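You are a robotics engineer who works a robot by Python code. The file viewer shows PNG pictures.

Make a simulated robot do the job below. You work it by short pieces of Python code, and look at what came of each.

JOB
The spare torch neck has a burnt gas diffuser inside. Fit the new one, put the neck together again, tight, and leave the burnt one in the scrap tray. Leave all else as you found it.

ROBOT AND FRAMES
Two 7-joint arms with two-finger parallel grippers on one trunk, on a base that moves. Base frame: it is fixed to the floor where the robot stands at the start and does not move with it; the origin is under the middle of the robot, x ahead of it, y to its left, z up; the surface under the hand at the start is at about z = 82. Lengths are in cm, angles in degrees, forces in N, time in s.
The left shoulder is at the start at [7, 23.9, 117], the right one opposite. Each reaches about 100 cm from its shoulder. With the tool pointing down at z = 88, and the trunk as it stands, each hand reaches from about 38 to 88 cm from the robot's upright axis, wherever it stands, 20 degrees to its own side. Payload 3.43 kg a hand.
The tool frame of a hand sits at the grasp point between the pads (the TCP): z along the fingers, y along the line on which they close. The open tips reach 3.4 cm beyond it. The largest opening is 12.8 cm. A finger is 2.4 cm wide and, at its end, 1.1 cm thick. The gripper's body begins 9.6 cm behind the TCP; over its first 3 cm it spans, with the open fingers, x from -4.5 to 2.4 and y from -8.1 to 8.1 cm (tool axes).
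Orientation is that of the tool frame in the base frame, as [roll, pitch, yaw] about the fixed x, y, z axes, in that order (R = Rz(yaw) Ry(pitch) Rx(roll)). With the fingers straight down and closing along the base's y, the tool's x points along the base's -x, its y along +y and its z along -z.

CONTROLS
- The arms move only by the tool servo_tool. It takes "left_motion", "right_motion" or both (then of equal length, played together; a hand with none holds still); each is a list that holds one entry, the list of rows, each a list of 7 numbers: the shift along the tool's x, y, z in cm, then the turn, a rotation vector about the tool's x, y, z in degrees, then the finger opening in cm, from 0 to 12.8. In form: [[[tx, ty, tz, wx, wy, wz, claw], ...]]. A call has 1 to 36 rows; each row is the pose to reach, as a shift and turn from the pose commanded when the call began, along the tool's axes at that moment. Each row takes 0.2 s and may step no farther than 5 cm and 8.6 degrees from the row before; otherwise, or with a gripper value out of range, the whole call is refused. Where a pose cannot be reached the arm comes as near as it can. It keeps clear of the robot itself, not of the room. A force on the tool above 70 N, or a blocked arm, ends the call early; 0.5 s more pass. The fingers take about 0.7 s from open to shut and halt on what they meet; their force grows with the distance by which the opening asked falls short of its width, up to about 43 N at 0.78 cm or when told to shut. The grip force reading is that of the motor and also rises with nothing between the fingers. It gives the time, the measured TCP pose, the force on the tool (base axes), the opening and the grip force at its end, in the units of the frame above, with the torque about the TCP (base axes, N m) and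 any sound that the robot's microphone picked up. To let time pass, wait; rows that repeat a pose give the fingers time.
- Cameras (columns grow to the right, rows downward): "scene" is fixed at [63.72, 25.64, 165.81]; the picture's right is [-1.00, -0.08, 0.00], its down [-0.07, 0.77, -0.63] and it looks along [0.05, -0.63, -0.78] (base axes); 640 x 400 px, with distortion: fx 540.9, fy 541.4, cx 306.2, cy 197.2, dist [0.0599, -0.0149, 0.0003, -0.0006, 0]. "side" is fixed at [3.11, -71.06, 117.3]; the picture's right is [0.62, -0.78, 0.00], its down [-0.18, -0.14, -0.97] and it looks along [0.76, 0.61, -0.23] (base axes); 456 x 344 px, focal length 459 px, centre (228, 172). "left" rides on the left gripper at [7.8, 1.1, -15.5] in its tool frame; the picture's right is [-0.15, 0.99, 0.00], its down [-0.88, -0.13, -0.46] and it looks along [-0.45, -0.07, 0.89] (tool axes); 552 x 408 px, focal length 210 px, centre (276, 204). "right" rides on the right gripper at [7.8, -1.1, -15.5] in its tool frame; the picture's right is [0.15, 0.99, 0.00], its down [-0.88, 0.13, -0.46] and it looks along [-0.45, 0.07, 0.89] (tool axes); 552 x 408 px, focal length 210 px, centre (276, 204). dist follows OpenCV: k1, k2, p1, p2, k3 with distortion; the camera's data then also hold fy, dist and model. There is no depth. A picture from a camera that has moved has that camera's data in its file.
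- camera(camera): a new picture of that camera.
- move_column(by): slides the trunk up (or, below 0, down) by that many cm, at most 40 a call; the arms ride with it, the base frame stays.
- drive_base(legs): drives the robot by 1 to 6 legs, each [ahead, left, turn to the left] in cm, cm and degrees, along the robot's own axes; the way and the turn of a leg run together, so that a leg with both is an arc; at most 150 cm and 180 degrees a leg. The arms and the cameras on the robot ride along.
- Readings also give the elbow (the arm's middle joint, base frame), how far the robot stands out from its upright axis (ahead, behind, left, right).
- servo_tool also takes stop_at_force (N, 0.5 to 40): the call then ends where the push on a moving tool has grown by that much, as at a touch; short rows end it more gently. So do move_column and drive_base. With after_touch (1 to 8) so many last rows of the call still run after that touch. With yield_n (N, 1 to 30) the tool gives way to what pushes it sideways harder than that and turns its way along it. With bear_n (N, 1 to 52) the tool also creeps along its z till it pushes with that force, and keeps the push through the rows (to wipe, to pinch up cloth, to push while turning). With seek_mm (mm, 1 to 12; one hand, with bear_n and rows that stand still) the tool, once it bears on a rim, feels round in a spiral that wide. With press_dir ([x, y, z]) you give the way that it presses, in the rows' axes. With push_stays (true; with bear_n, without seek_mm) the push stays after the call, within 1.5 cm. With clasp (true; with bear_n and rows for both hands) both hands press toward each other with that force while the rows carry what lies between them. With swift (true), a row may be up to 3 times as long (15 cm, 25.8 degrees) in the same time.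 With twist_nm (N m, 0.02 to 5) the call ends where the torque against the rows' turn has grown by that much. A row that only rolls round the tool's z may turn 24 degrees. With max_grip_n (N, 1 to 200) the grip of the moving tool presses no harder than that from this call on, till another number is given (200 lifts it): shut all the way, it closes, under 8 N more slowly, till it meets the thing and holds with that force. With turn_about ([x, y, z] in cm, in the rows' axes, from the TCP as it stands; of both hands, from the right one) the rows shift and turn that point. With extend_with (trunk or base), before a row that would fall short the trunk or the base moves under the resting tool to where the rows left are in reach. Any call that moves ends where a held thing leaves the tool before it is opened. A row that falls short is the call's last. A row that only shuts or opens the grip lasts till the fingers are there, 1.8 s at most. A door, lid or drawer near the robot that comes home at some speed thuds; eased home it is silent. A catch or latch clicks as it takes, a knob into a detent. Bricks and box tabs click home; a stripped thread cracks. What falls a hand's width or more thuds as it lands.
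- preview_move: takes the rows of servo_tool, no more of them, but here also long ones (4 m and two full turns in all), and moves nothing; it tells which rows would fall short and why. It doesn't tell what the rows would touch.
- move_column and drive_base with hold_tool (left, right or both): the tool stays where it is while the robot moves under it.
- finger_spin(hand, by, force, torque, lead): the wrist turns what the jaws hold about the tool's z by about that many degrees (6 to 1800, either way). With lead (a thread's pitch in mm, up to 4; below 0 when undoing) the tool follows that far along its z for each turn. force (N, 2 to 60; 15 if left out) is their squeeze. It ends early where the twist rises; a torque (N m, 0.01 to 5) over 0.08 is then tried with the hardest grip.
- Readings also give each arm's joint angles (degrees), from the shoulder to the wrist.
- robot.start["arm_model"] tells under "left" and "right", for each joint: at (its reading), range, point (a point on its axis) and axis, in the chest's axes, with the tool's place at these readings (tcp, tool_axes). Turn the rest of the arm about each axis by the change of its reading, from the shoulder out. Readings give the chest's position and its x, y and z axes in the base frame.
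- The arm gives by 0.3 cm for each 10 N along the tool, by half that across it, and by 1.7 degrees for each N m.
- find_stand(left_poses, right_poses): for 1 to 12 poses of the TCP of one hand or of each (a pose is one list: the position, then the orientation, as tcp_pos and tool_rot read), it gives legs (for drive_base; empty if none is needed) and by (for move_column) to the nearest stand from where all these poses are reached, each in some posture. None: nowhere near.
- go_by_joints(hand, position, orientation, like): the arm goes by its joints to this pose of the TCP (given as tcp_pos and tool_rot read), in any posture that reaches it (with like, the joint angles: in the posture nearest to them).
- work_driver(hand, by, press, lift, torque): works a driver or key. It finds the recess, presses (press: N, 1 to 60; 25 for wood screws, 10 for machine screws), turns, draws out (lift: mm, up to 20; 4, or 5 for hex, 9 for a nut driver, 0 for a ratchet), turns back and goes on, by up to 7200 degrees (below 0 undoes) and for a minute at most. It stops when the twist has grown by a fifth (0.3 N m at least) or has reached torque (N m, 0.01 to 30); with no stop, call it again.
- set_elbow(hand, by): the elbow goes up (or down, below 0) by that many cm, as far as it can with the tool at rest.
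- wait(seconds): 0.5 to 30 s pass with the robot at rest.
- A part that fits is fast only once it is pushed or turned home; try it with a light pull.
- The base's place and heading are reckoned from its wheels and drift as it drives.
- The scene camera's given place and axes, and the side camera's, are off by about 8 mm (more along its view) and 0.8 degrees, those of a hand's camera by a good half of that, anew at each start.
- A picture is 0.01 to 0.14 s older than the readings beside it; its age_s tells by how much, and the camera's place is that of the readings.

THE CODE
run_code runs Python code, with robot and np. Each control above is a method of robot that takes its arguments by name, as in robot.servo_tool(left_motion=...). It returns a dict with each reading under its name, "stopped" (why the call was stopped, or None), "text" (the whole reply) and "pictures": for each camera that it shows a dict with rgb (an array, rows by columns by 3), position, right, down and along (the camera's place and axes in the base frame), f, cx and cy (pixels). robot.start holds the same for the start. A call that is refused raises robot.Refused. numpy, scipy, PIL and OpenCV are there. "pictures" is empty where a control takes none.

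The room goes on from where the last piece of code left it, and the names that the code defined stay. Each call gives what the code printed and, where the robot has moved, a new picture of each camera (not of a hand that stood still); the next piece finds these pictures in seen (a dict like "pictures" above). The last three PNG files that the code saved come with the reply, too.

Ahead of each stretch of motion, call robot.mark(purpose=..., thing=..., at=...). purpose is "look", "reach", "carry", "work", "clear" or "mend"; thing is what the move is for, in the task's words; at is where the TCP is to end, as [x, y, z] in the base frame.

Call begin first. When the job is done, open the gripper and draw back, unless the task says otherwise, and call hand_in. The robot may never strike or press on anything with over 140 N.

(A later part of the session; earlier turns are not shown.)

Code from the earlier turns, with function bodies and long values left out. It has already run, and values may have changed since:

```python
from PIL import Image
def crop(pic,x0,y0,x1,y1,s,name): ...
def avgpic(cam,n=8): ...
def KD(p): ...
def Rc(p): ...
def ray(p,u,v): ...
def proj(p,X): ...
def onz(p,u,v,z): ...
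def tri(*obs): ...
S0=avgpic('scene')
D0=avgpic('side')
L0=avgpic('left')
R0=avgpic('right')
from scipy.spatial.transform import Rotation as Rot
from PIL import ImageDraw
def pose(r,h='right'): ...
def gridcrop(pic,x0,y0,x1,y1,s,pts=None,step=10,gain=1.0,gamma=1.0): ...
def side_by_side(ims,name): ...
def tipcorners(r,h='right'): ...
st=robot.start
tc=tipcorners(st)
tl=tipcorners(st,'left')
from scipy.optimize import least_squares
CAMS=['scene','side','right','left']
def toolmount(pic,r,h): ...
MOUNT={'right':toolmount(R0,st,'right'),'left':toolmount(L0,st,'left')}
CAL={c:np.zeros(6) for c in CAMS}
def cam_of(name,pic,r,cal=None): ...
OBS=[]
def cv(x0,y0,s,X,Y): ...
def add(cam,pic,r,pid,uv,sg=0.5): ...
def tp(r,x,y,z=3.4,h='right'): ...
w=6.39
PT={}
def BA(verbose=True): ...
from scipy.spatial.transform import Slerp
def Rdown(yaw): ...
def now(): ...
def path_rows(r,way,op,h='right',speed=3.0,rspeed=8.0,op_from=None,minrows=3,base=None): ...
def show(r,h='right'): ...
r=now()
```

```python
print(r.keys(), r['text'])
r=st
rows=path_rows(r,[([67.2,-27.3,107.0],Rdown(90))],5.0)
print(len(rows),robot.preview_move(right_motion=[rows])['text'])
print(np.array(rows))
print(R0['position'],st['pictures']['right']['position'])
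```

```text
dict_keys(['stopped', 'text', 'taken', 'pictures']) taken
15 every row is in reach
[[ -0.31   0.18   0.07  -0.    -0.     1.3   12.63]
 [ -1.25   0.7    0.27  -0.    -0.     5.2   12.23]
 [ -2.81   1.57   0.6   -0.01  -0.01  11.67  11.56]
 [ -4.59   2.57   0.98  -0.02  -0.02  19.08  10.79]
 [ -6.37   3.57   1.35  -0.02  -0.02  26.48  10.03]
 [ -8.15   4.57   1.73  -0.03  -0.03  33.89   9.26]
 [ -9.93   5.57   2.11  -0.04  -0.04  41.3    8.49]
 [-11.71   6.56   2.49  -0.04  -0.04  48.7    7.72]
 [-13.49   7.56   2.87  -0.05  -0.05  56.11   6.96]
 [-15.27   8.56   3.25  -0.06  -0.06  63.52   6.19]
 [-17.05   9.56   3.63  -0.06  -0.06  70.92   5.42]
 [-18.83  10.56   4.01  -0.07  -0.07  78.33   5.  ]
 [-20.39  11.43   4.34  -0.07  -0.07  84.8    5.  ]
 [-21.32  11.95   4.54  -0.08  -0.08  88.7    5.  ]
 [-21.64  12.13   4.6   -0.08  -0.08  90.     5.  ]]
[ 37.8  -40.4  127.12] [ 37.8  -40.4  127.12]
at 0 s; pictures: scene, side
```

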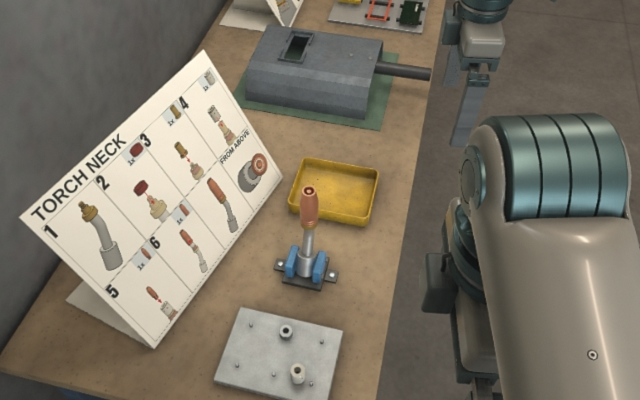

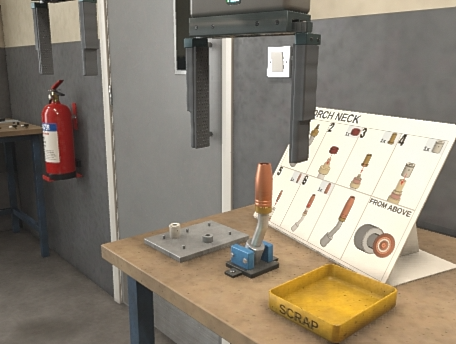

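```python
robot.mark(purpose='reach',thing='nozzle of the spare torch neck',at=[67.2,-27.3,107.0])
r=robot.servo_tool(right_motion=[rows]);print(r['text'])
r1=r
R1=avgpic('right');S1=avgpic('scene');D1=avgpic('side')
print(toolmount(R1,r1,'right'),R1['position'],r['pictures'].get('right',{}).get('position'))
c=cam_of('right',R1,r1)
gridcrop(R1,176,40,376,260,5,proj(c,np.array([PT[k] for k in PT]))).save('a.png')
```

```text
clock: 4.5
left_tcp_pos: [51.97, 5.56, 119.62]
left_tool_rot: [179.9, -0.1, -179.9]
left_ft_force: [-0.3, -0.1, 0.6]
left_wrist_torque: [0.0, 0.01, 0.01]
left_opening: 12.81
left_finger_force: 0.1
left_joint angles: [110.6, 21.8, -75.5, 99.6, -66.6, 107.6, -96.0]
left_elbow: [45.14, 37.02, 132.15]
right_tcp_pos: [67.06, -27.33, 106.95]
right_tool_rot: [179.9, -0.1, 90.0]
right_ft_force: [-0.1, -0.3, 0.7]
right_wrist_torque: [0.02, 0.01, -0.01]
right_opening: 5.02
right_finger_force: 0.1
right_joint angles: [-55.5, 146.3, 52.5, 84.9, -60.0, 77.6, -51.6]
right_elbow: [38.99, -45.5, 136.45]
right joints allow a turn about the tool's z of: [220.0, -120.0]
trunk travel left (down, up): [-65.0, 29.0]
robot x, y, heading: [0.09, 0.27, 0.0]
stands out: [73.6, 29.9, 44.1, 54.5]
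chest position: [0.57, -0.0, 116.99]
chest axes: [[1.0, 0.0, -0.0045], [0.0, 1.0, 0.0006], [0.0045, -0.0006, 1.0]]
(array([  7.9 ,  -1.14, -15.59]), array([[ 0.15,  0.99, -0.  ],
       [-0.88,  0.13, -0.46],
       [-0.45,  0.07,  0.89]])) [ 65.89 -19.46 122.55] None
at 4 s; pictures: scene, right, side, a.png
```

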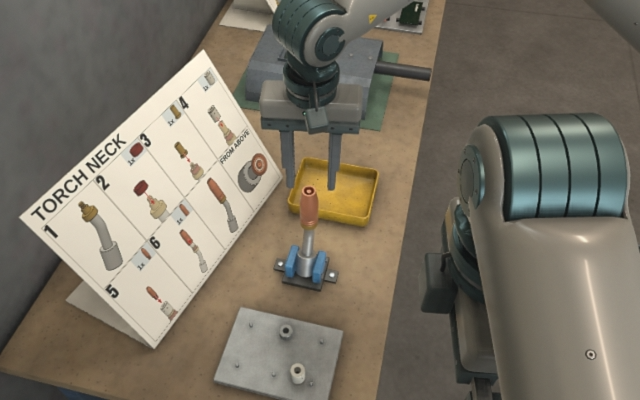

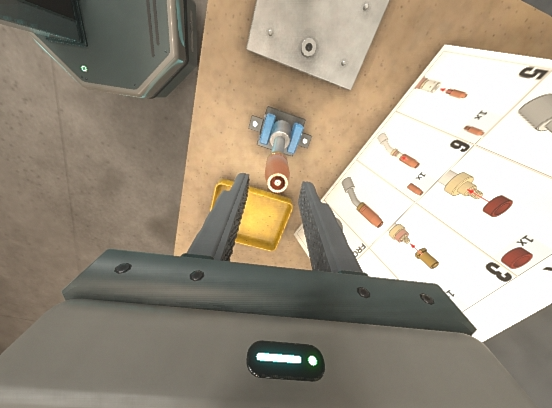

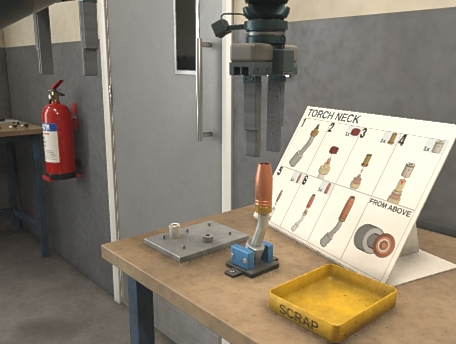

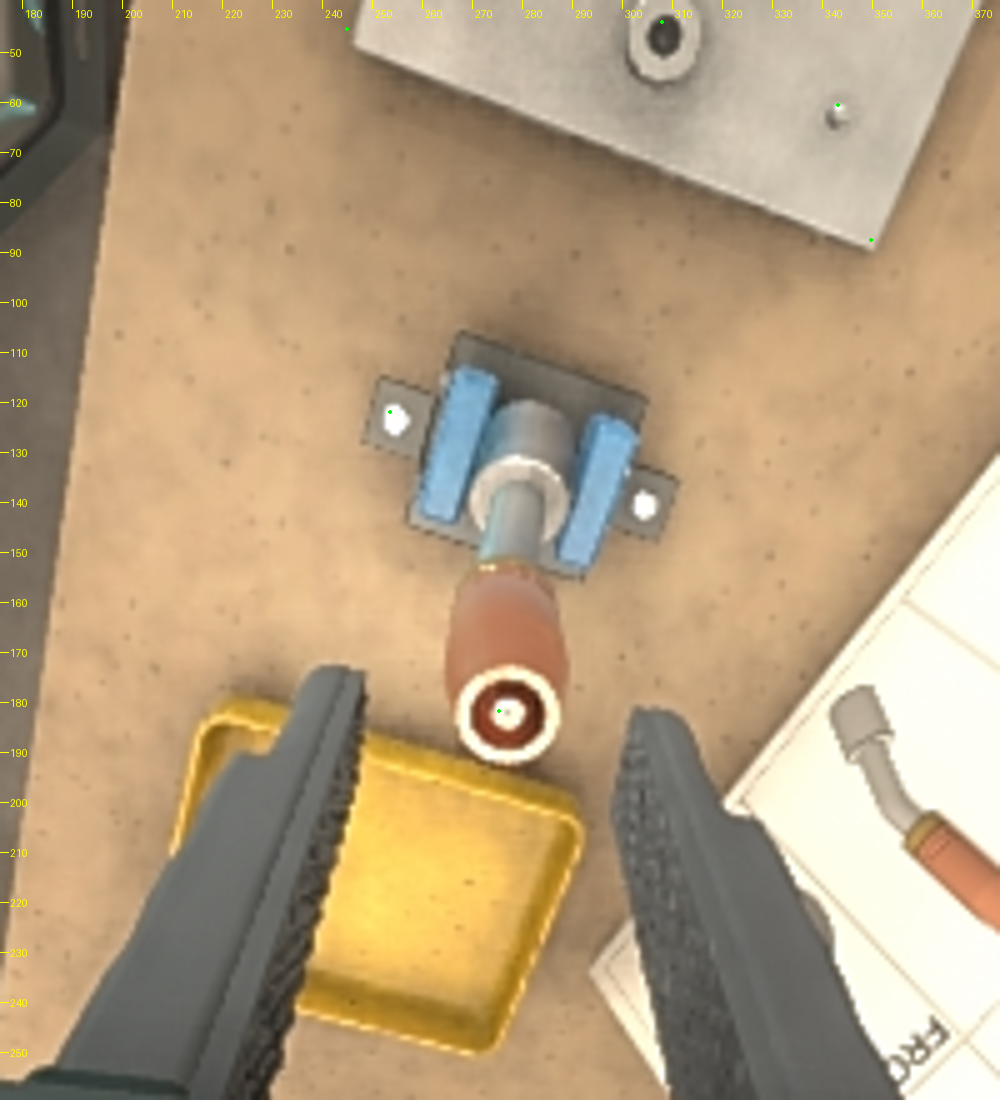

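```python
tc=tipcorners(r1)
cs=cam_of('scene',S1,r1);cd=cam_of('side',D1,r1)
side_by_side([gridcrop(S1,278,165,345,245,11,proj(cs,np.vstack([tc,PT['noz']])),step=5),gridcrop(D1,235,140,295,225,11,proj(cd,np.vstack([tc,PT['noz']])),step=5)],'a.png')
side_by_side([gridcrop(R1,232,145,320,215,11,step=5,gamma=1.3),gridcrop(R1,235,0,385,100,5,step=10,gamma=1.5)],'b.png')
im=gridcrop(R1,335,40,552,300,5,step=1000,gamma=1.8).rotate(115,expand=True,resample=Image.BICUBIC);im.save('c.png')
```

```text
at 4 s; pictures: a.png, b.png, c.png
```

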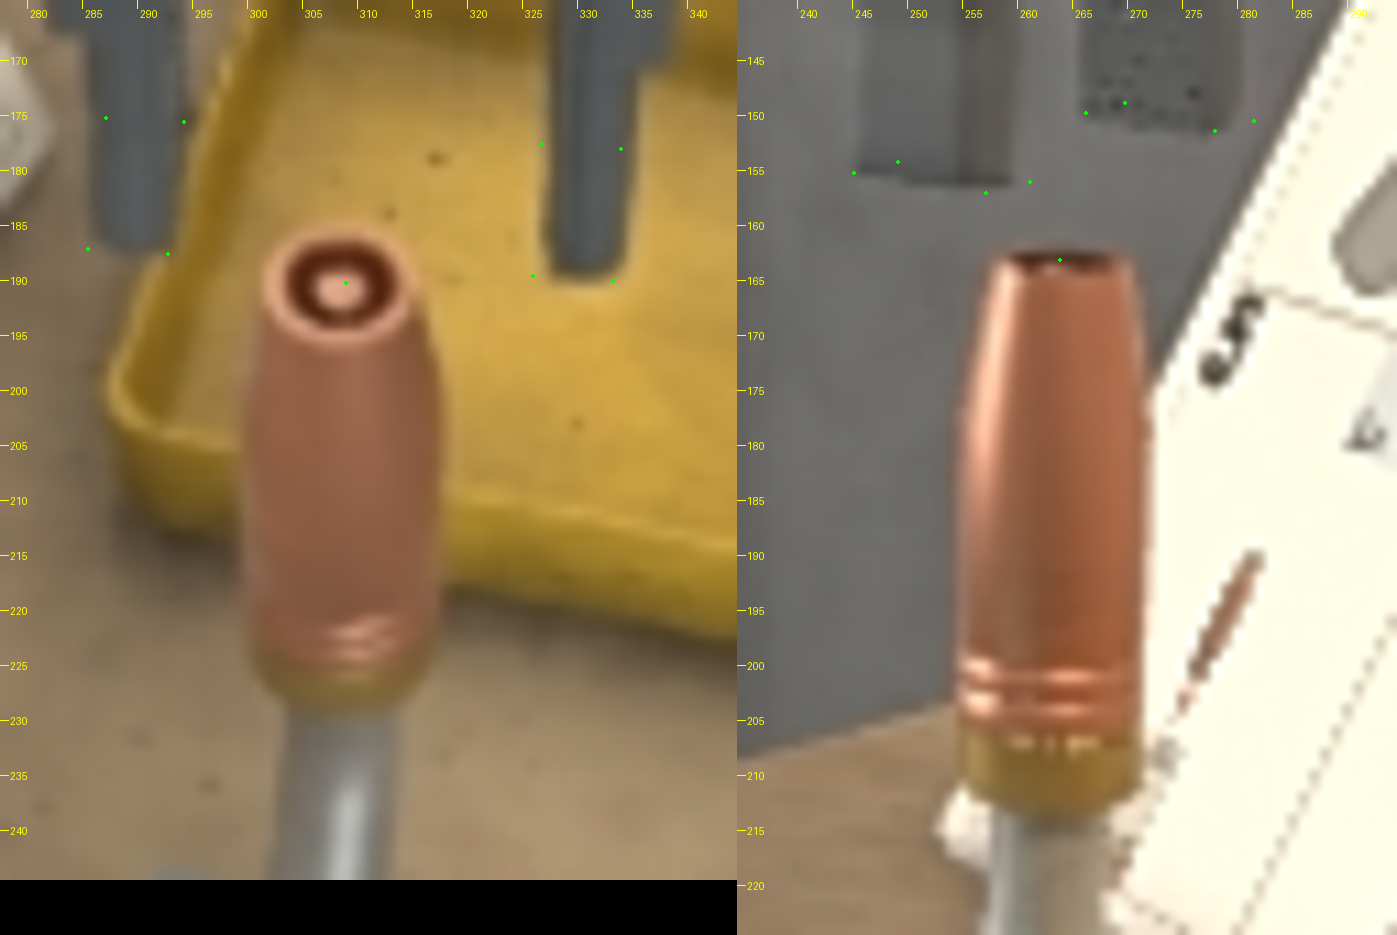

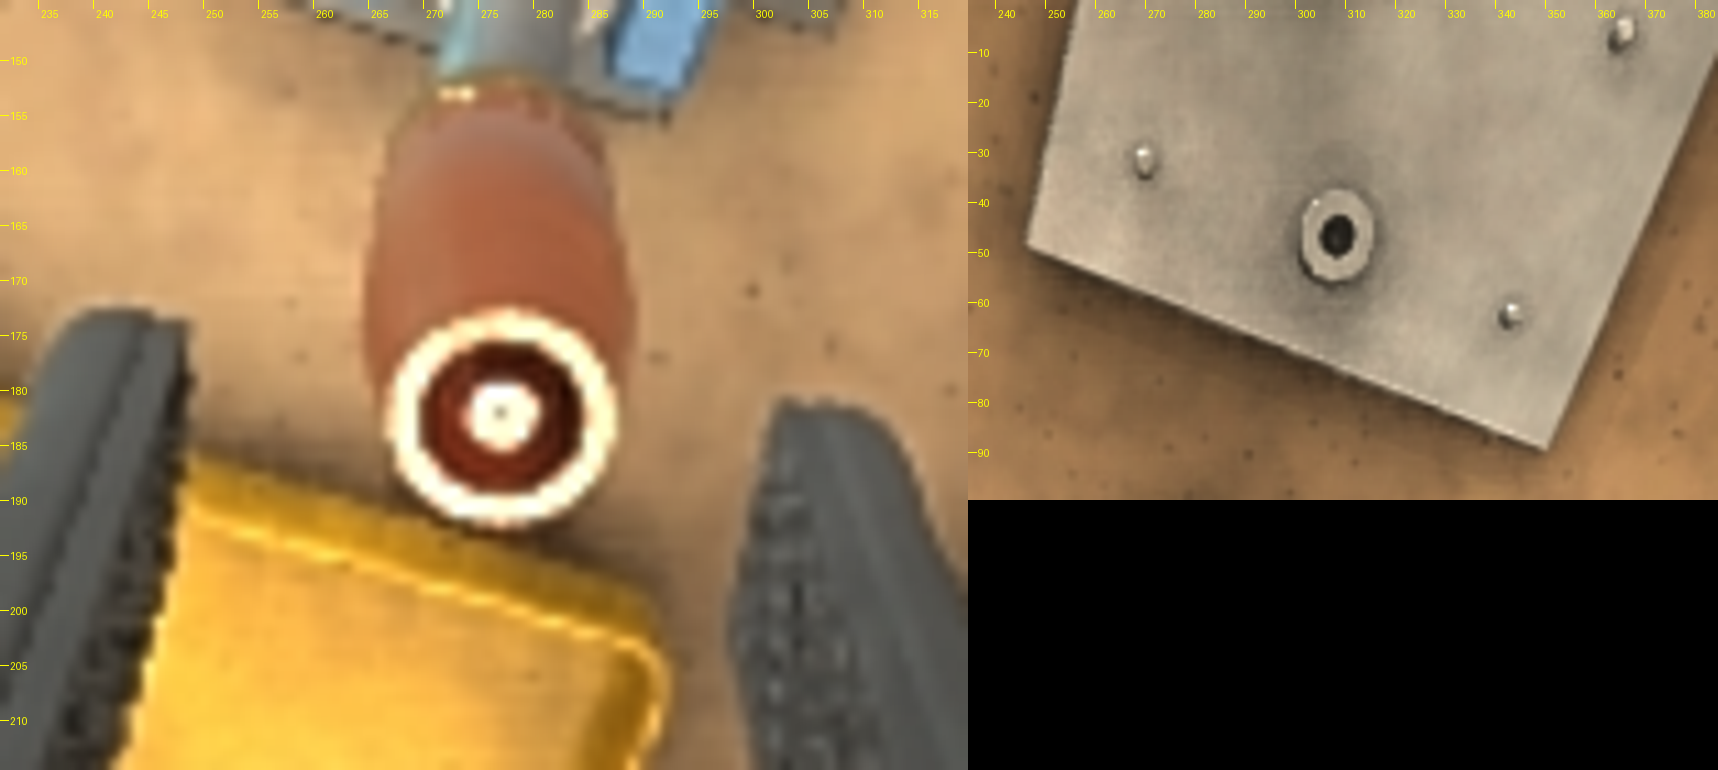

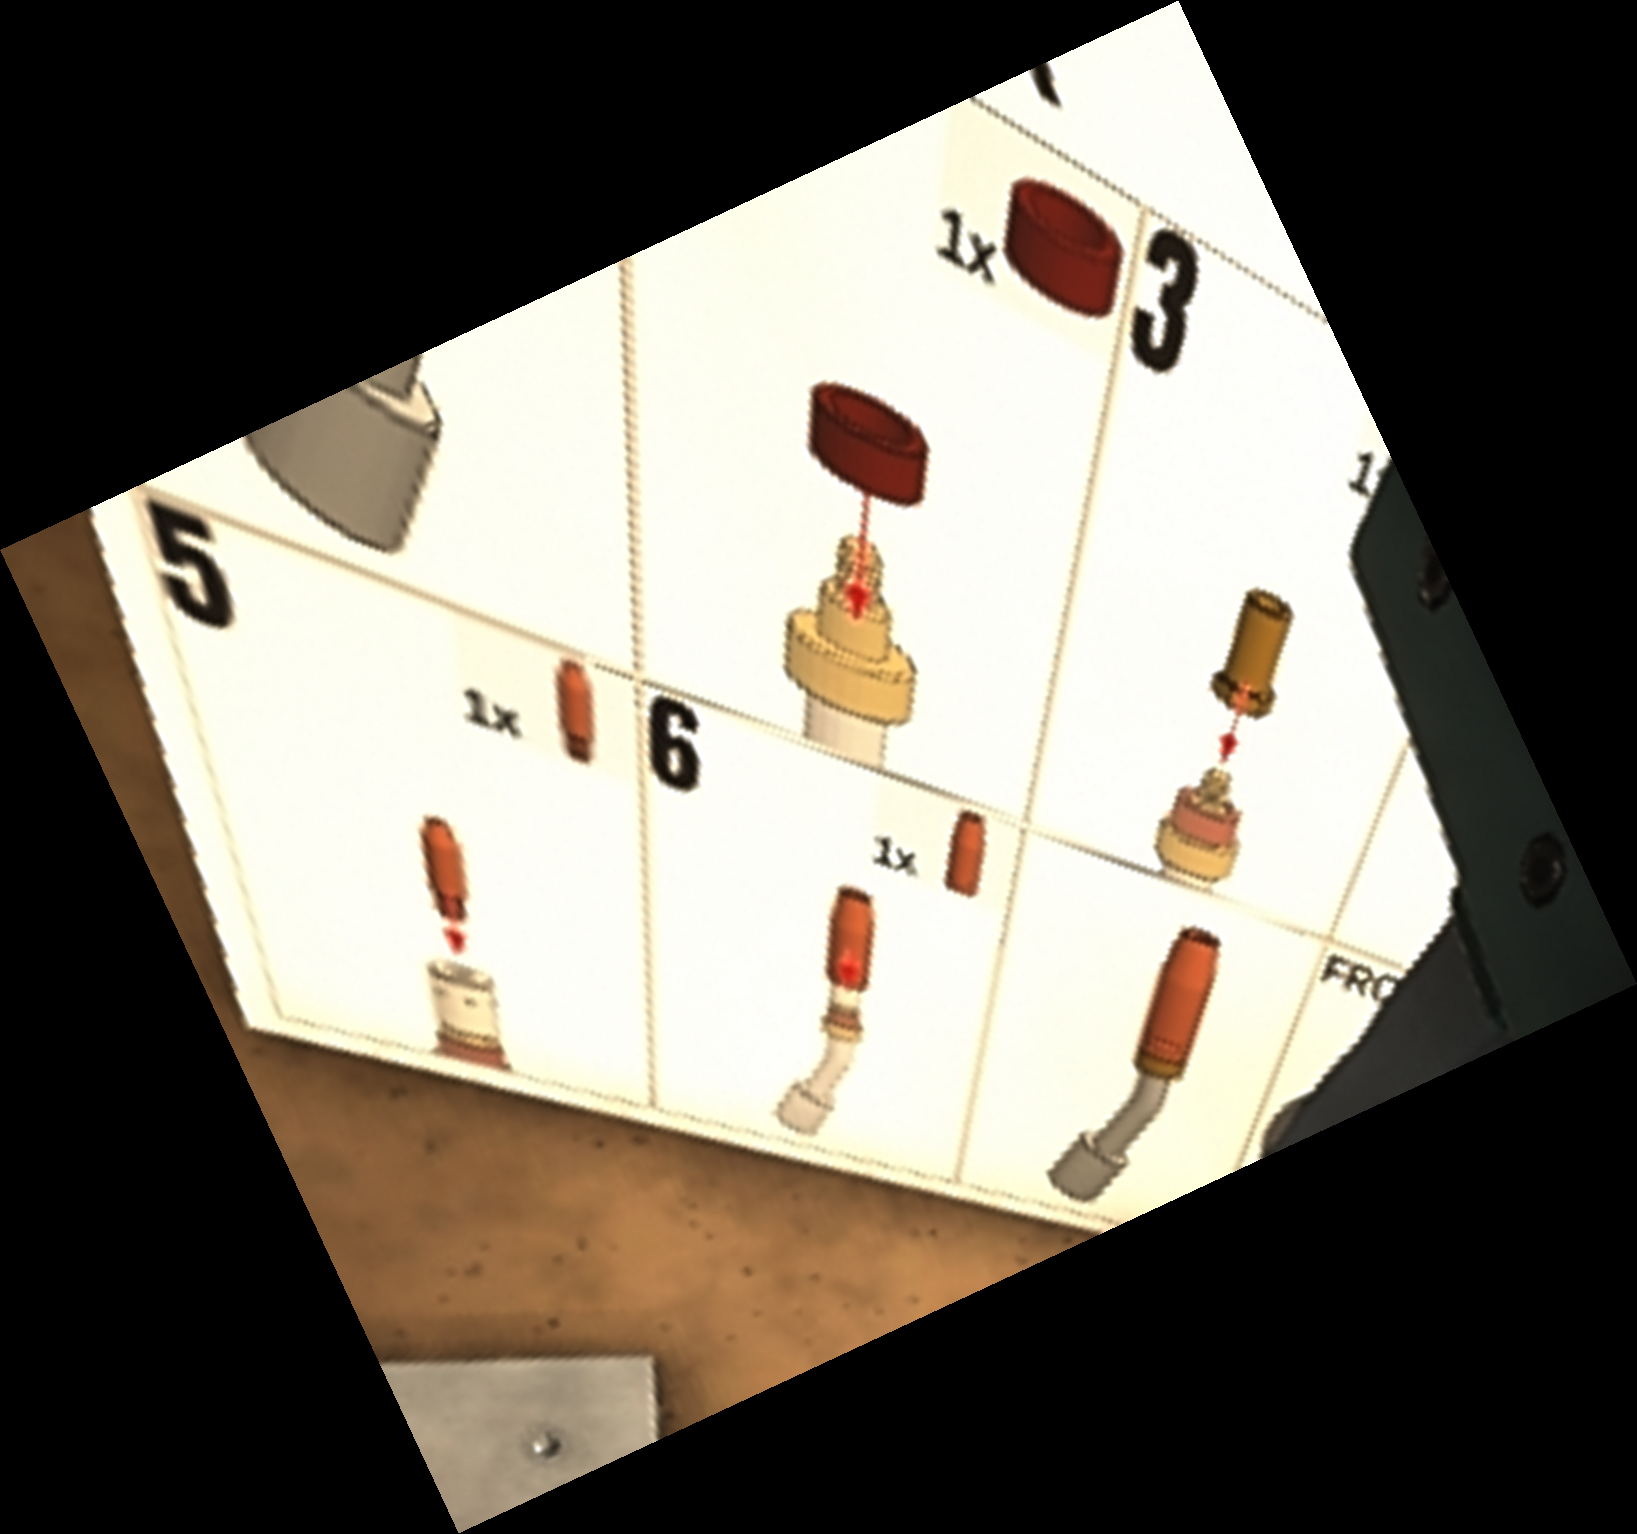

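```python
SAMP=[toolmount(R0,st,'right'),toolmount(R1,r1,'right')]
print(np.degrees(Rot.from_matrix(SAMP[0][1]@SAMP[1][1].T).as_rotvec()))
TM={'right':np.array([7.83,-1.09,-15.53]),'left':np.array([7.83,1.09,-15.53])}
RM={'right':Rot.from_matrix([s[1] for s in SAMP]).mean().as_matrix(),'left':MOUNT['left'][1]}
def campose(pic,h='right'):
    R=Rc(pic).T@RM[h]; return np.array(pic['position'])-R@TM[h],R
def cam_of(name,pic,r=None,cal=None):
    c=(cal or CAL)[name]; q=dict(pic); pos=np.array(pic['position']); Rw=Rc(pic)
    pos=pos+Rw.T@c[:3]; Rw=Rot.from_rotvec(np.radians(c[3:])).as_matrix()@Rw
    q['position']=pos;q['right'],q['down'],q['along']=Rw; return q
def tq(pic,x,y,z=3.4,h='right'):
    p,R=campose(pic,h); return p+R@np.array([x,y,z])
print(campose(R0)[0],st['right_tcp_pos'],campose(R1)[0],r1['right_tcp_pos'],campose(L0,'left')[0],st['left_tcp_pos'])
OBS[:]=[o for o in OBS if isinstance(o[3],str) and o[3]!='noz']
w=6.39
for (x,y),uv in {(1.2,-w):(207.3,167.8),(-1.2,-w):(207.4,190.7),(1.2,w):(340.7,186.5),(-1.2,w):(334.7,207.0)}.items(): add('right',R0,st,tq(R0,x,y),uv,.5)
for (x,y),uv in {(-1.2,-w):(441.8,85.7),(1.2,-w):(456.5,86.5)}.items(): add('scene',S0,st,tq(R0,x,y),uv,.7)
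for (x,y),uv in {(1.2,w):(195.6,148),(-1.2,w):(209,145.2),(1.2,-w):(289,162.3)}.items(): add('side',D0,st,tq(R0,x,y),uv,.7)
for (x,y),uv in {(1.2,w):(341.8,159.7),(-1.2,w):(341.7,182.7),(-1.2,-w):(215,198.7),(1.2,-w):(208.5,178)}.items(): add('left',L0,st,tq(L0,x,y,h='left'),uv,.6)
for (x,y),uv in {(1.2,w):(41,74.2),(-1.2,w):(53.2,74)}.items(): add('side',D0,st,tq(L0,x,y,h='left'),uv,.8)
add('scene',S1,r1,'noz',(308.35,190.3),.3);add('side',D1,r1,'noz',(264.2,163.1),.3);add('right',R1,r1,'noz',(277.1,182.4),.25);add('left',L0,st,'noz',cv(60,140,6,402,632),.8)
for k,uv in dict(sock=(308.4,46.5),p2=(269.8,31.2),p1=(343.4,62.0),p3=(366,5.3),c2=(246.2,48.4),c1=(350.4,89.5),bolt=(254.6,123.4)).items(): add('right',R1,r1,k,uv,.5)
w=2.51
for (x,y),uv in {(1.2,-w):(248.8,173.7),(1.2,w):(301.9,180.9),(-1.2,w):(297.3,202)}.items(): add('right',R1,r1,tq(R1,x,y),uv,.5)
for (x,y),uv in {(1.2,w+.55):(289.3,187.7),(1.2,-w-.55):(330.4,190.3)}.items(): add('scene',S1,r1,tq(R1,x,y),uv,.4)
for (x,y),uv in {(1.2,w):(265.6,150.3),(-1.2,w):(278,151.8),(-1.2,-w):(260,156.2)}.items(): add('side',D1,r1,tq(R1,x,y),uv,.6)
BA()
def circ(C,rad,n=48,ax=None):
    a=np.linspace(0,2*np.pi,n,endpoint=False);P_=np.c_[rad*np.cos(a),rad*np.sin(a),0*a]
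    return np.array(C)+(P_ if ax is None else P_@ax.T)
N=PT['noz'].copy()
pts=np.vstack([circ(N,1.1,24),circ(N-[0,0,2.3],1.45,24),circ(N-[0,0,7.5],1.45,24),circ(N-[0,0,8.6],1.45,24)])
side_by_side([gridcrop(S1,290,175,330,245,12,proj(cam_of('scene',S1),pts),step=5),gridcrop(D1,245,155,285,225,12,proj(cam_of('side',D1),pts),step=5),gridcrop(R1,255,140,300,200,14,proj(cam_of('right',R1),pts),step=5)],'a.png')
```

```text
[ 0.01  0.04 -0.09]
[ 45.61 -39.32 111.58] [45.57, -39.43, 111.64] [ 67.01 -27.26 107.01] [67.06, -27.33, 106.95] [ 51.97   5.71 119.68] [51.94, 5.54, 119.6]
scene [ 0.22 -0.07 -0.39  0.2  -0.2  -0.43] [0.38 0.36 0.25 0.25 0.26 0.12]
side [-0.2  -0.92  1.15  0.07  0.11  0.24] [0.19 0.15 0.24 0.13 0.14 0.14]
right [ 0.13 -0.13 -0.07  0.1   0.04 -0.23] [0.06 0.05 0.07 0.13 0.13 0.15]
left [ 0.39  0.55 -0.06  0.44  0.71  0.42] [0.08 0.08 0.09 0.16 0.15 0.2 ]
bolt [ 62.97 -24.07  82.75] [0.08 0.08 0.14]
c1 [ 78.13 -16.5   83.01] [0.11 0.08 0.18]
c2 [ 60.67 -13.46  83.04] [0.08 0.08 0.15]
c3 [80.27 -3.91 83.15] [0.14 0.12 0.2 ]
c4 [63.   -0.7  82.92] [0.15 0.15 0.18]
new [67.38 -5.24 85.98] [0.11 0.11 0.17]
noz [ 67.34 -27.28 101.8 ] [0.03 0.04 0.07]
p1 [ 75.78 -13.13  83.62] [0.1  0.08 0.16]
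p2 [ 64.02 -11.06  83.73] [0.08 0.08 0.15]
p3 [76.97 -6.28 83.74] [0.11 0.1  0.16]
p4 [71.11 -5.24 83.76] [0.12 0.12 0.18]
p5 [65.27 -4.21 83.85] [0.11 0.12 0.17]
sock [ 69.91 -12.14  84.52] [0.09 0.08 0.16]
rms 0.5474653574108111
  out side [ 44.39 -45.71 108.18] [-1.6 -0.4]
at 4 s; pictures: a.png
```

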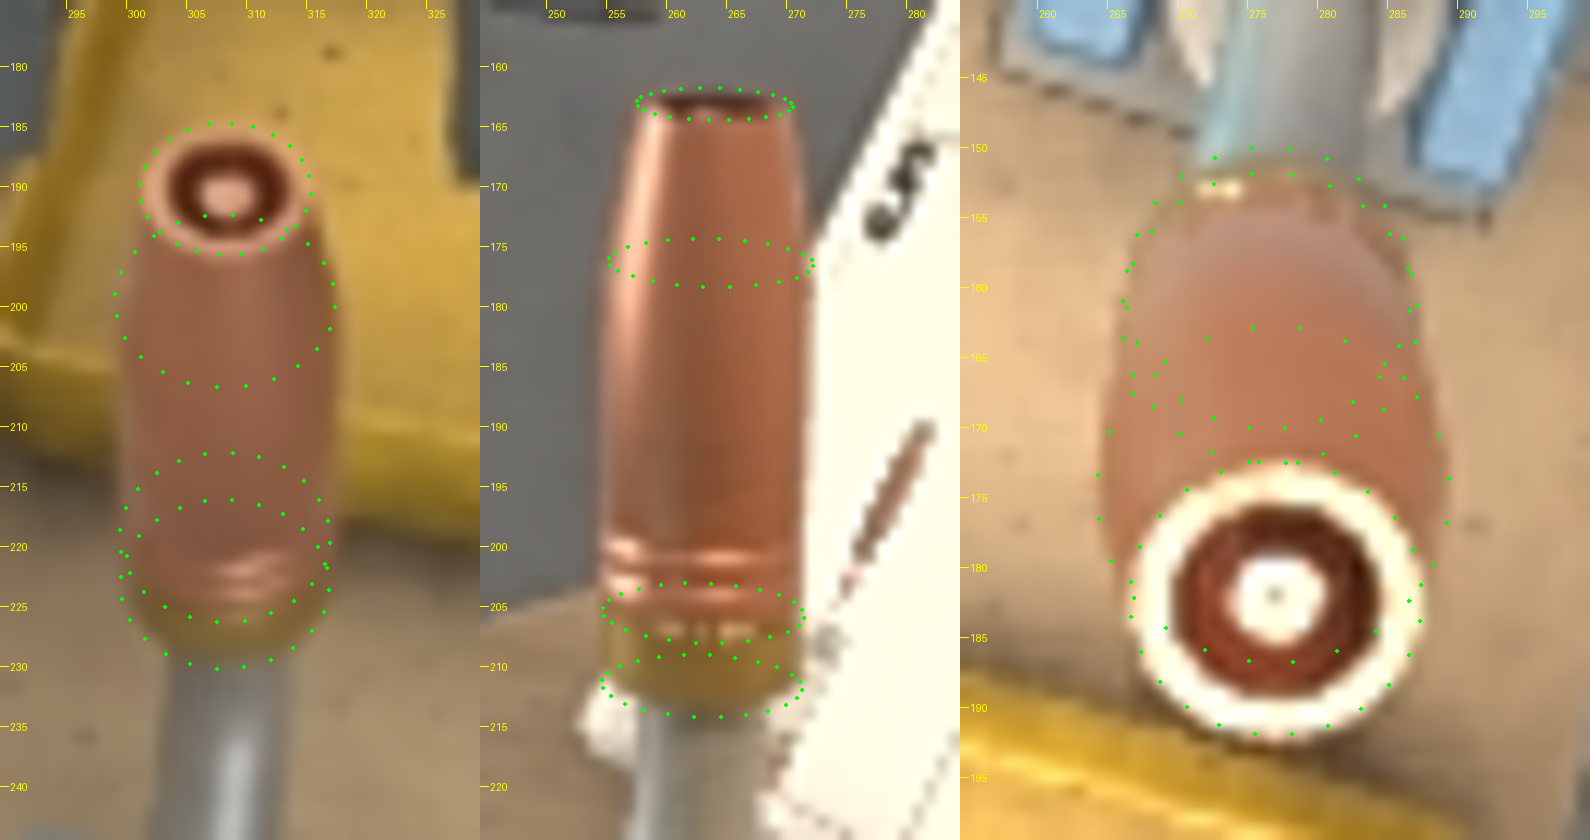

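```python
def hp(r=None):
    """hand pose: mean of the reading and of the pose behind the hand camera's picture"""
    pic=robot.camera(camera='right')['pictures']['right'];p,R=campose(pic)
    if r is not None:
        p2,R2=pose(r); print('   cam-pose',p,'reading',p2)
    return p,R
AX=np.array([67.32,-27.28])
b=hp(r)
rows=path_rows(r,[([*AX,98.8],Rdown(90))],4.2,speed=2.0,base=b)
rows+=[rows[-1][:6]+[3.2],rows[-1][:6]+[0.0]]
robot.mark(purpose='reach',thing='nozzle of the spare torch neck',at=[*AX,98.8])
r=robot.servo_tool(right_motion=[rows],max_grip_n=35);show(r);r2=r
hp(r)
R2=avgpic('right',4);S2=avgpic('scene',4);D2=avgpic('side',4)
side_by_side([gridcrop(S2,280,150,340,245,8,step=10),gridcrop(D2,235,130,295,225,8,step=10),gridcrop(R2,235,160,320,260,8,step=10)],'a.png')
```

```text
cam-pose [ 67.01 -27.26 107.01] reading [ 67.06 -27.33 106.95]
t 6.7 stop None pos [67.55, -27.21, 98.97] rot [-180.0, 0.0, 90.0] F [2.8, 1.4, 0.3] T [0.14, -0.02, -0.01] op 2.91 gf 34.5 j [-61.2, 146.2, 50.1, 87.1, -63.8, 70.2, -49.7]
   cam-pose [ 67.34 -27.18  98.89] reading [ 67.55 -27.21  98.97]
at 7 s; pictures: scene, right, side, a.png
```

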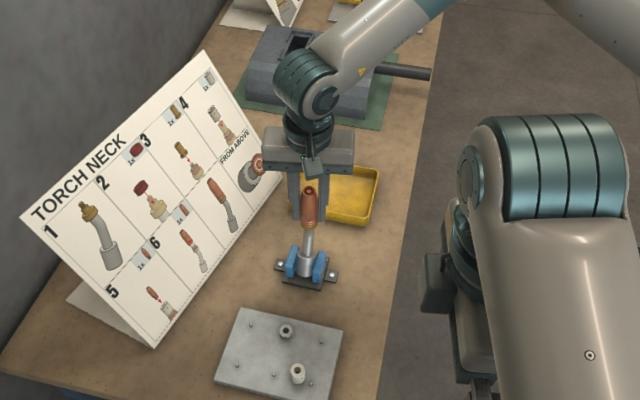

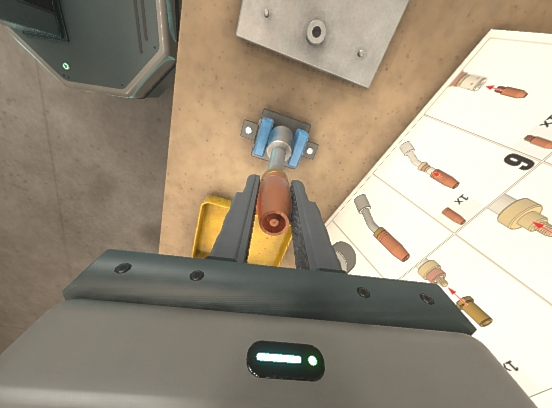

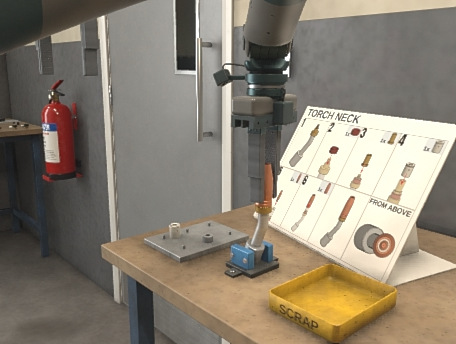

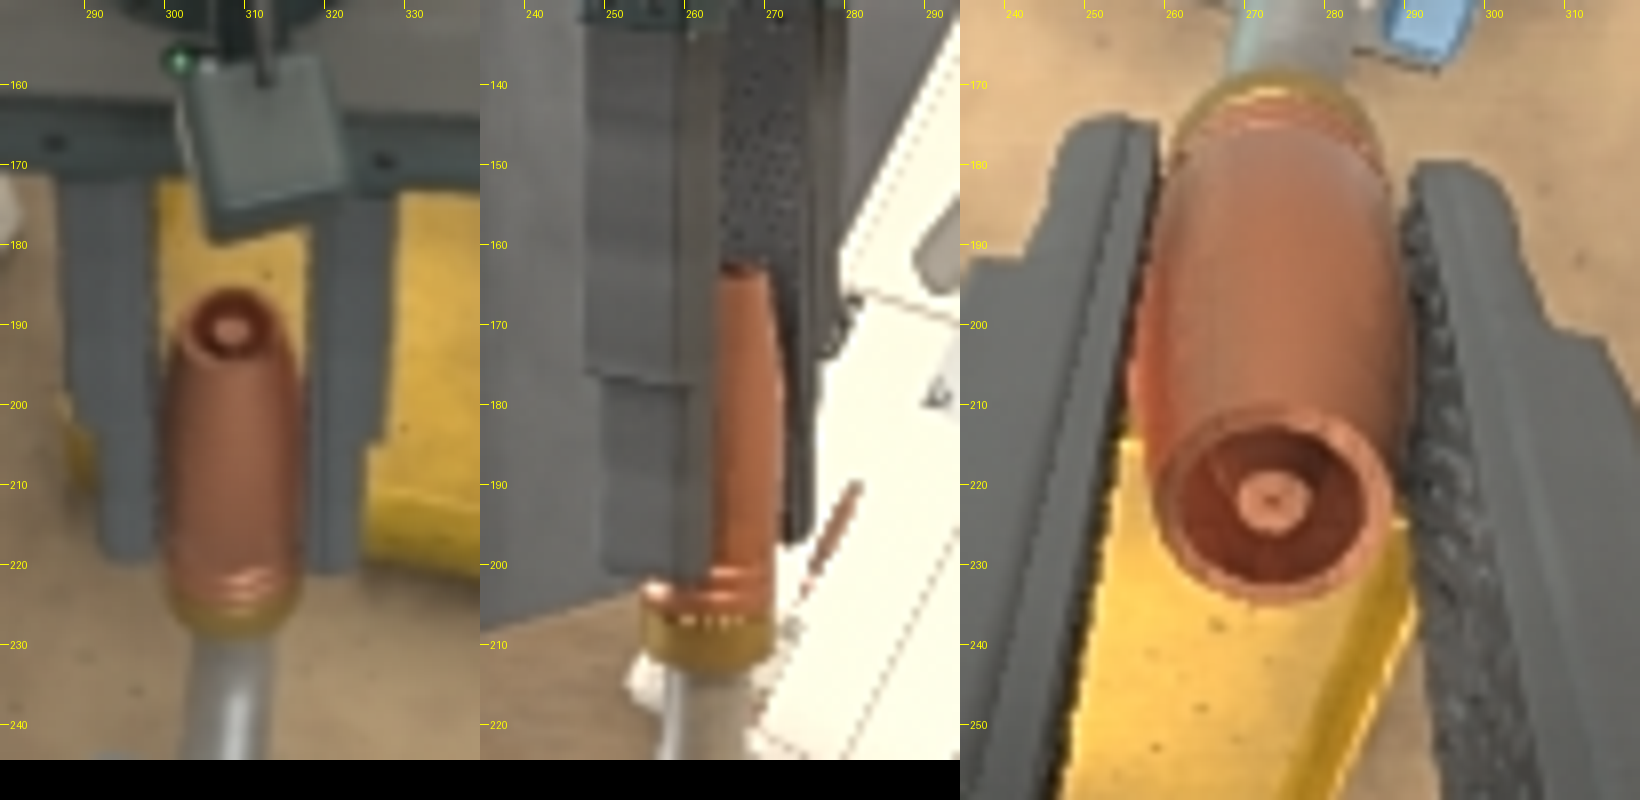

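```python
print(proj(cam_of('right',R2),PT['noz']))
robot.mark(purpose='work',thing='nozzle: pull it off the neck',at=[*AX,100.4])
rows=[[0,0,-0.2*(i+1),0,0,0,0] for i in range(8)]
r=robot.servo_tool(right_motion=[rows],stop_at_force=22);print(r['text']);r3=r
hp(r)
R3=avgpic('right',4);S3=avgpic('scene',4);D3=avgpic('side',4)
side_by_side([gridcrop(S3,280,150,340,245,8,step=10),gridcrop(D3,235,130,295,225,8,step=10),gridcrop(R3,235,160,320,260,8,step=10)],'a.png')
```

```text
[273.12 224.52]
clock: 9.2
left_tcp_pos: [51.96, 5.54, 119.59]
left_tool_rot: [179.9, -0.1, -179.9]
left_ft_force: [-1.0, 0.3, 0.3]
left_wrist_torque: [-0.01, 0.0, 0.01]
left_opening: 12.81
left_finger_force: 0.1
left_joint angles: [110.7, 21.8, -75.4, 99.5, -66.4, 107.7, -96.0]
left_elbow: [44.87, 37.17, 131.87]
right_tcp_pos: [67.31, -27.27, 100.44]
right_tool_rot: [179.9, 0.2, 90.0]
right_ft_force: [2.6, -0.8, 0.1]
right_wrist_torque: [-0.01, -0.06, 0.01]
right_opening: 2.91
right_finger_force: 33.8
right_joint angles: [-59.8, 146.3, 50.2, 86.9, -63.1, 71.4, -50.0]
right_elbow: [40.15, -45.56, 133.77]
right joints allow a turn about the tool's z of: [220.0, -120.0]
trunk travel left (down, up): [-65.0, 29.0]
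robot x, y, heading: [0.09, 0.27, 0.0]
stands out: [73.9, 29.9, 44.0, 54.6]
chest position: [0.55, -0.08, 116.8]
chest axes: [[1.0, -0.0001, -0.0047], [0.0001, 1.0, 0.0008], [0.0047, -0.0008, 1.0]]
   cam-pose [ 67.33 -27.26 100.43] reading [ 67.31 -27.27 100.44]
at 9 s; pictures: scene, right, side, a.png
```

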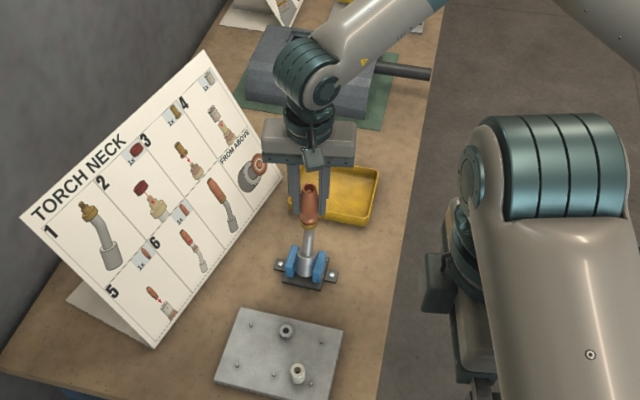

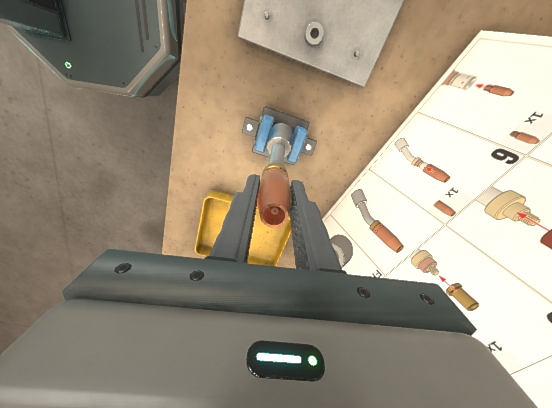

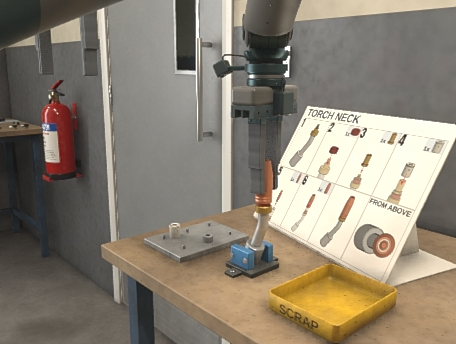

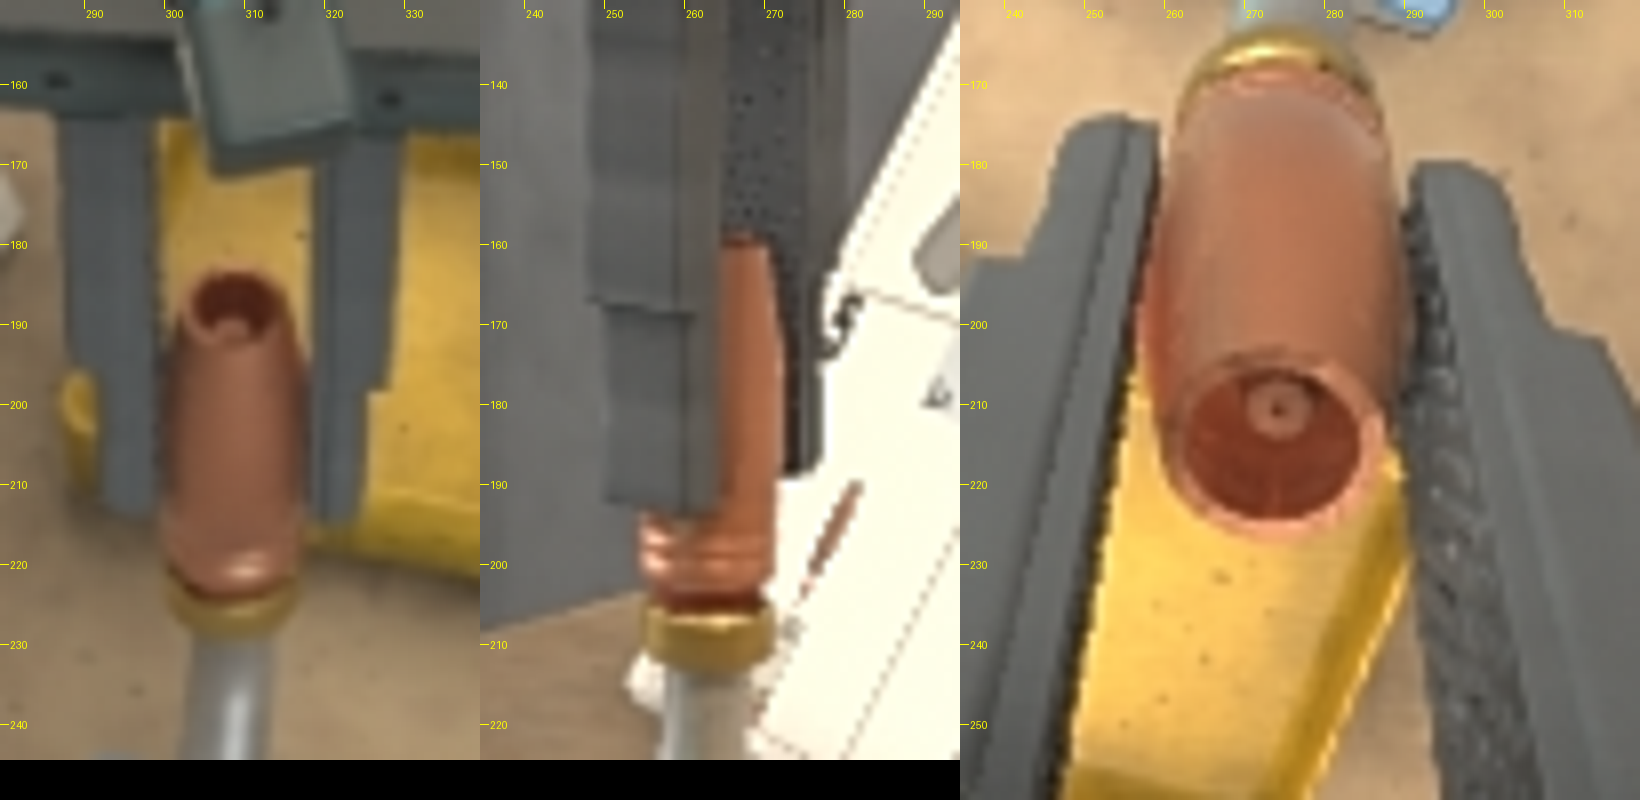

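```python
add('right',R2,r2,'noz',(273.6,222.7),.3)
for pic,uv in ((R1,(277.0,182.0)),(R2,(273.6,222.0)),(R3,(274.2,210.6))): add('right',pic,None,'tiptop',uv,.25)
add('scene',S1,None,'tiptop',(308.3,190.7),.3)
BA()
b=hp(r);P1=PT['p1'][:2].copy()
rows=path_rows(r,[([b[0][0],b[0][1],108.6],Rdown(90)),([69.3,-23.8,109.2],Rdown(90)),([*P1,93.5],Rdown(90)),([*P1,89.6],Rdown(90))],0.0,speed=2.6,op_from='same',base=b)
print(len(rows))
robot.mark(purpose='carry',thing='nozzle, to a pin on the parts plate',at=[*P1,88.4])
r=robot.servo_tool(right_motion=[rows]);show(r);r4=r
hp(r)
R4=avgpic('right',4);S4=avgpic('scene',4);D4=avgpic('side',4)
side_by_side([gridcrop(S4,280,165,340,245,10,step=10),gridcrop(D4,190,150,295,250,9,step=10)],'a.png')
```

```text
scene [ 0.38 -0.21 -0.68  0.33 -0.08 -0.43] [0.39 0.38 0.23 0.25 0.26 0.12]
side [-0.16 -0.98  1.1   0.13  0.15  0.14] [0.19 0.16 0.24 0.13 0.14 0.14]
right [ 0.09 -0.02 -0.14 -0.12 -0.06 -0.29] [0.05 0.05 0.08 0.12 0.1  0.13]
left [ 0.31  0.57 -0.07  0.4   0.49  0.4 ] [0.07 0.08 0.09 0.15 0.14 0.2 ]
bolt [ 62.98 -23.99  82.64] [0.08 0.07 0.15]
c1 [ 78.22 -16.39  82.88] [0.11 0.08 0.18]
c2 [ 60.68 -13.33  82.97] [0.08 0.08 0.15]
c3 [80.35 -3.77 83.03] [0.13 0.12 0.21]
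c4 [63.   -0.57 82.86] [0.15 0.15 0.18]
new [67.4  -5.12 85.9 ] [0.1  0.11 0.17]
noz [ 67.35 -27.27 101.73] [0.03 0.05 0.07]
p1 [ 75.86 -13.    83.5 ] [0.1  0.08 0.16]
p2 [ 64.03 -10.92  83.67] [0.08 0.08 0.15]
p3 [77.04 -6.11 83.67] [0.1  0.09 0.17]
p4 [71.15 -5.11 83.67] [0.11 0.11 0.18]
p5 [65.29 -4.08 83.77] [0.11 0.11 0.17]
sock [ 69.95 -12.01  84.44] [0.08 0.07 0.16]
tiptop [ 67.37 -27.36 101.42] [0.03 0.09 0.16]
rms 0.6359697312679155
  out side [ 44.39 -45.71 108.18] [-1.71 -0.46]
   cam-pose [ 67.33 -27.26 100.43] reading [ 67.31 -27.27 100.44]
18
t 11.4 stop None pos [68.83, -24.43, 109.12] rot [-179.9, -0.4, 90.3] F [0.8, -0.3, -1.4] T [0.02, 0.02, 0.03] op 2.91 gf 33.4 j [-65.8, 146.3, 72.8, 79.4, -69.7, 90.3, -47.4]
   cam-pose [ 68.69 -24.53 109.11] reading [ 68.83 -24.43 109.12]
at 11 s; pictures: scene, right, side, a.png
```

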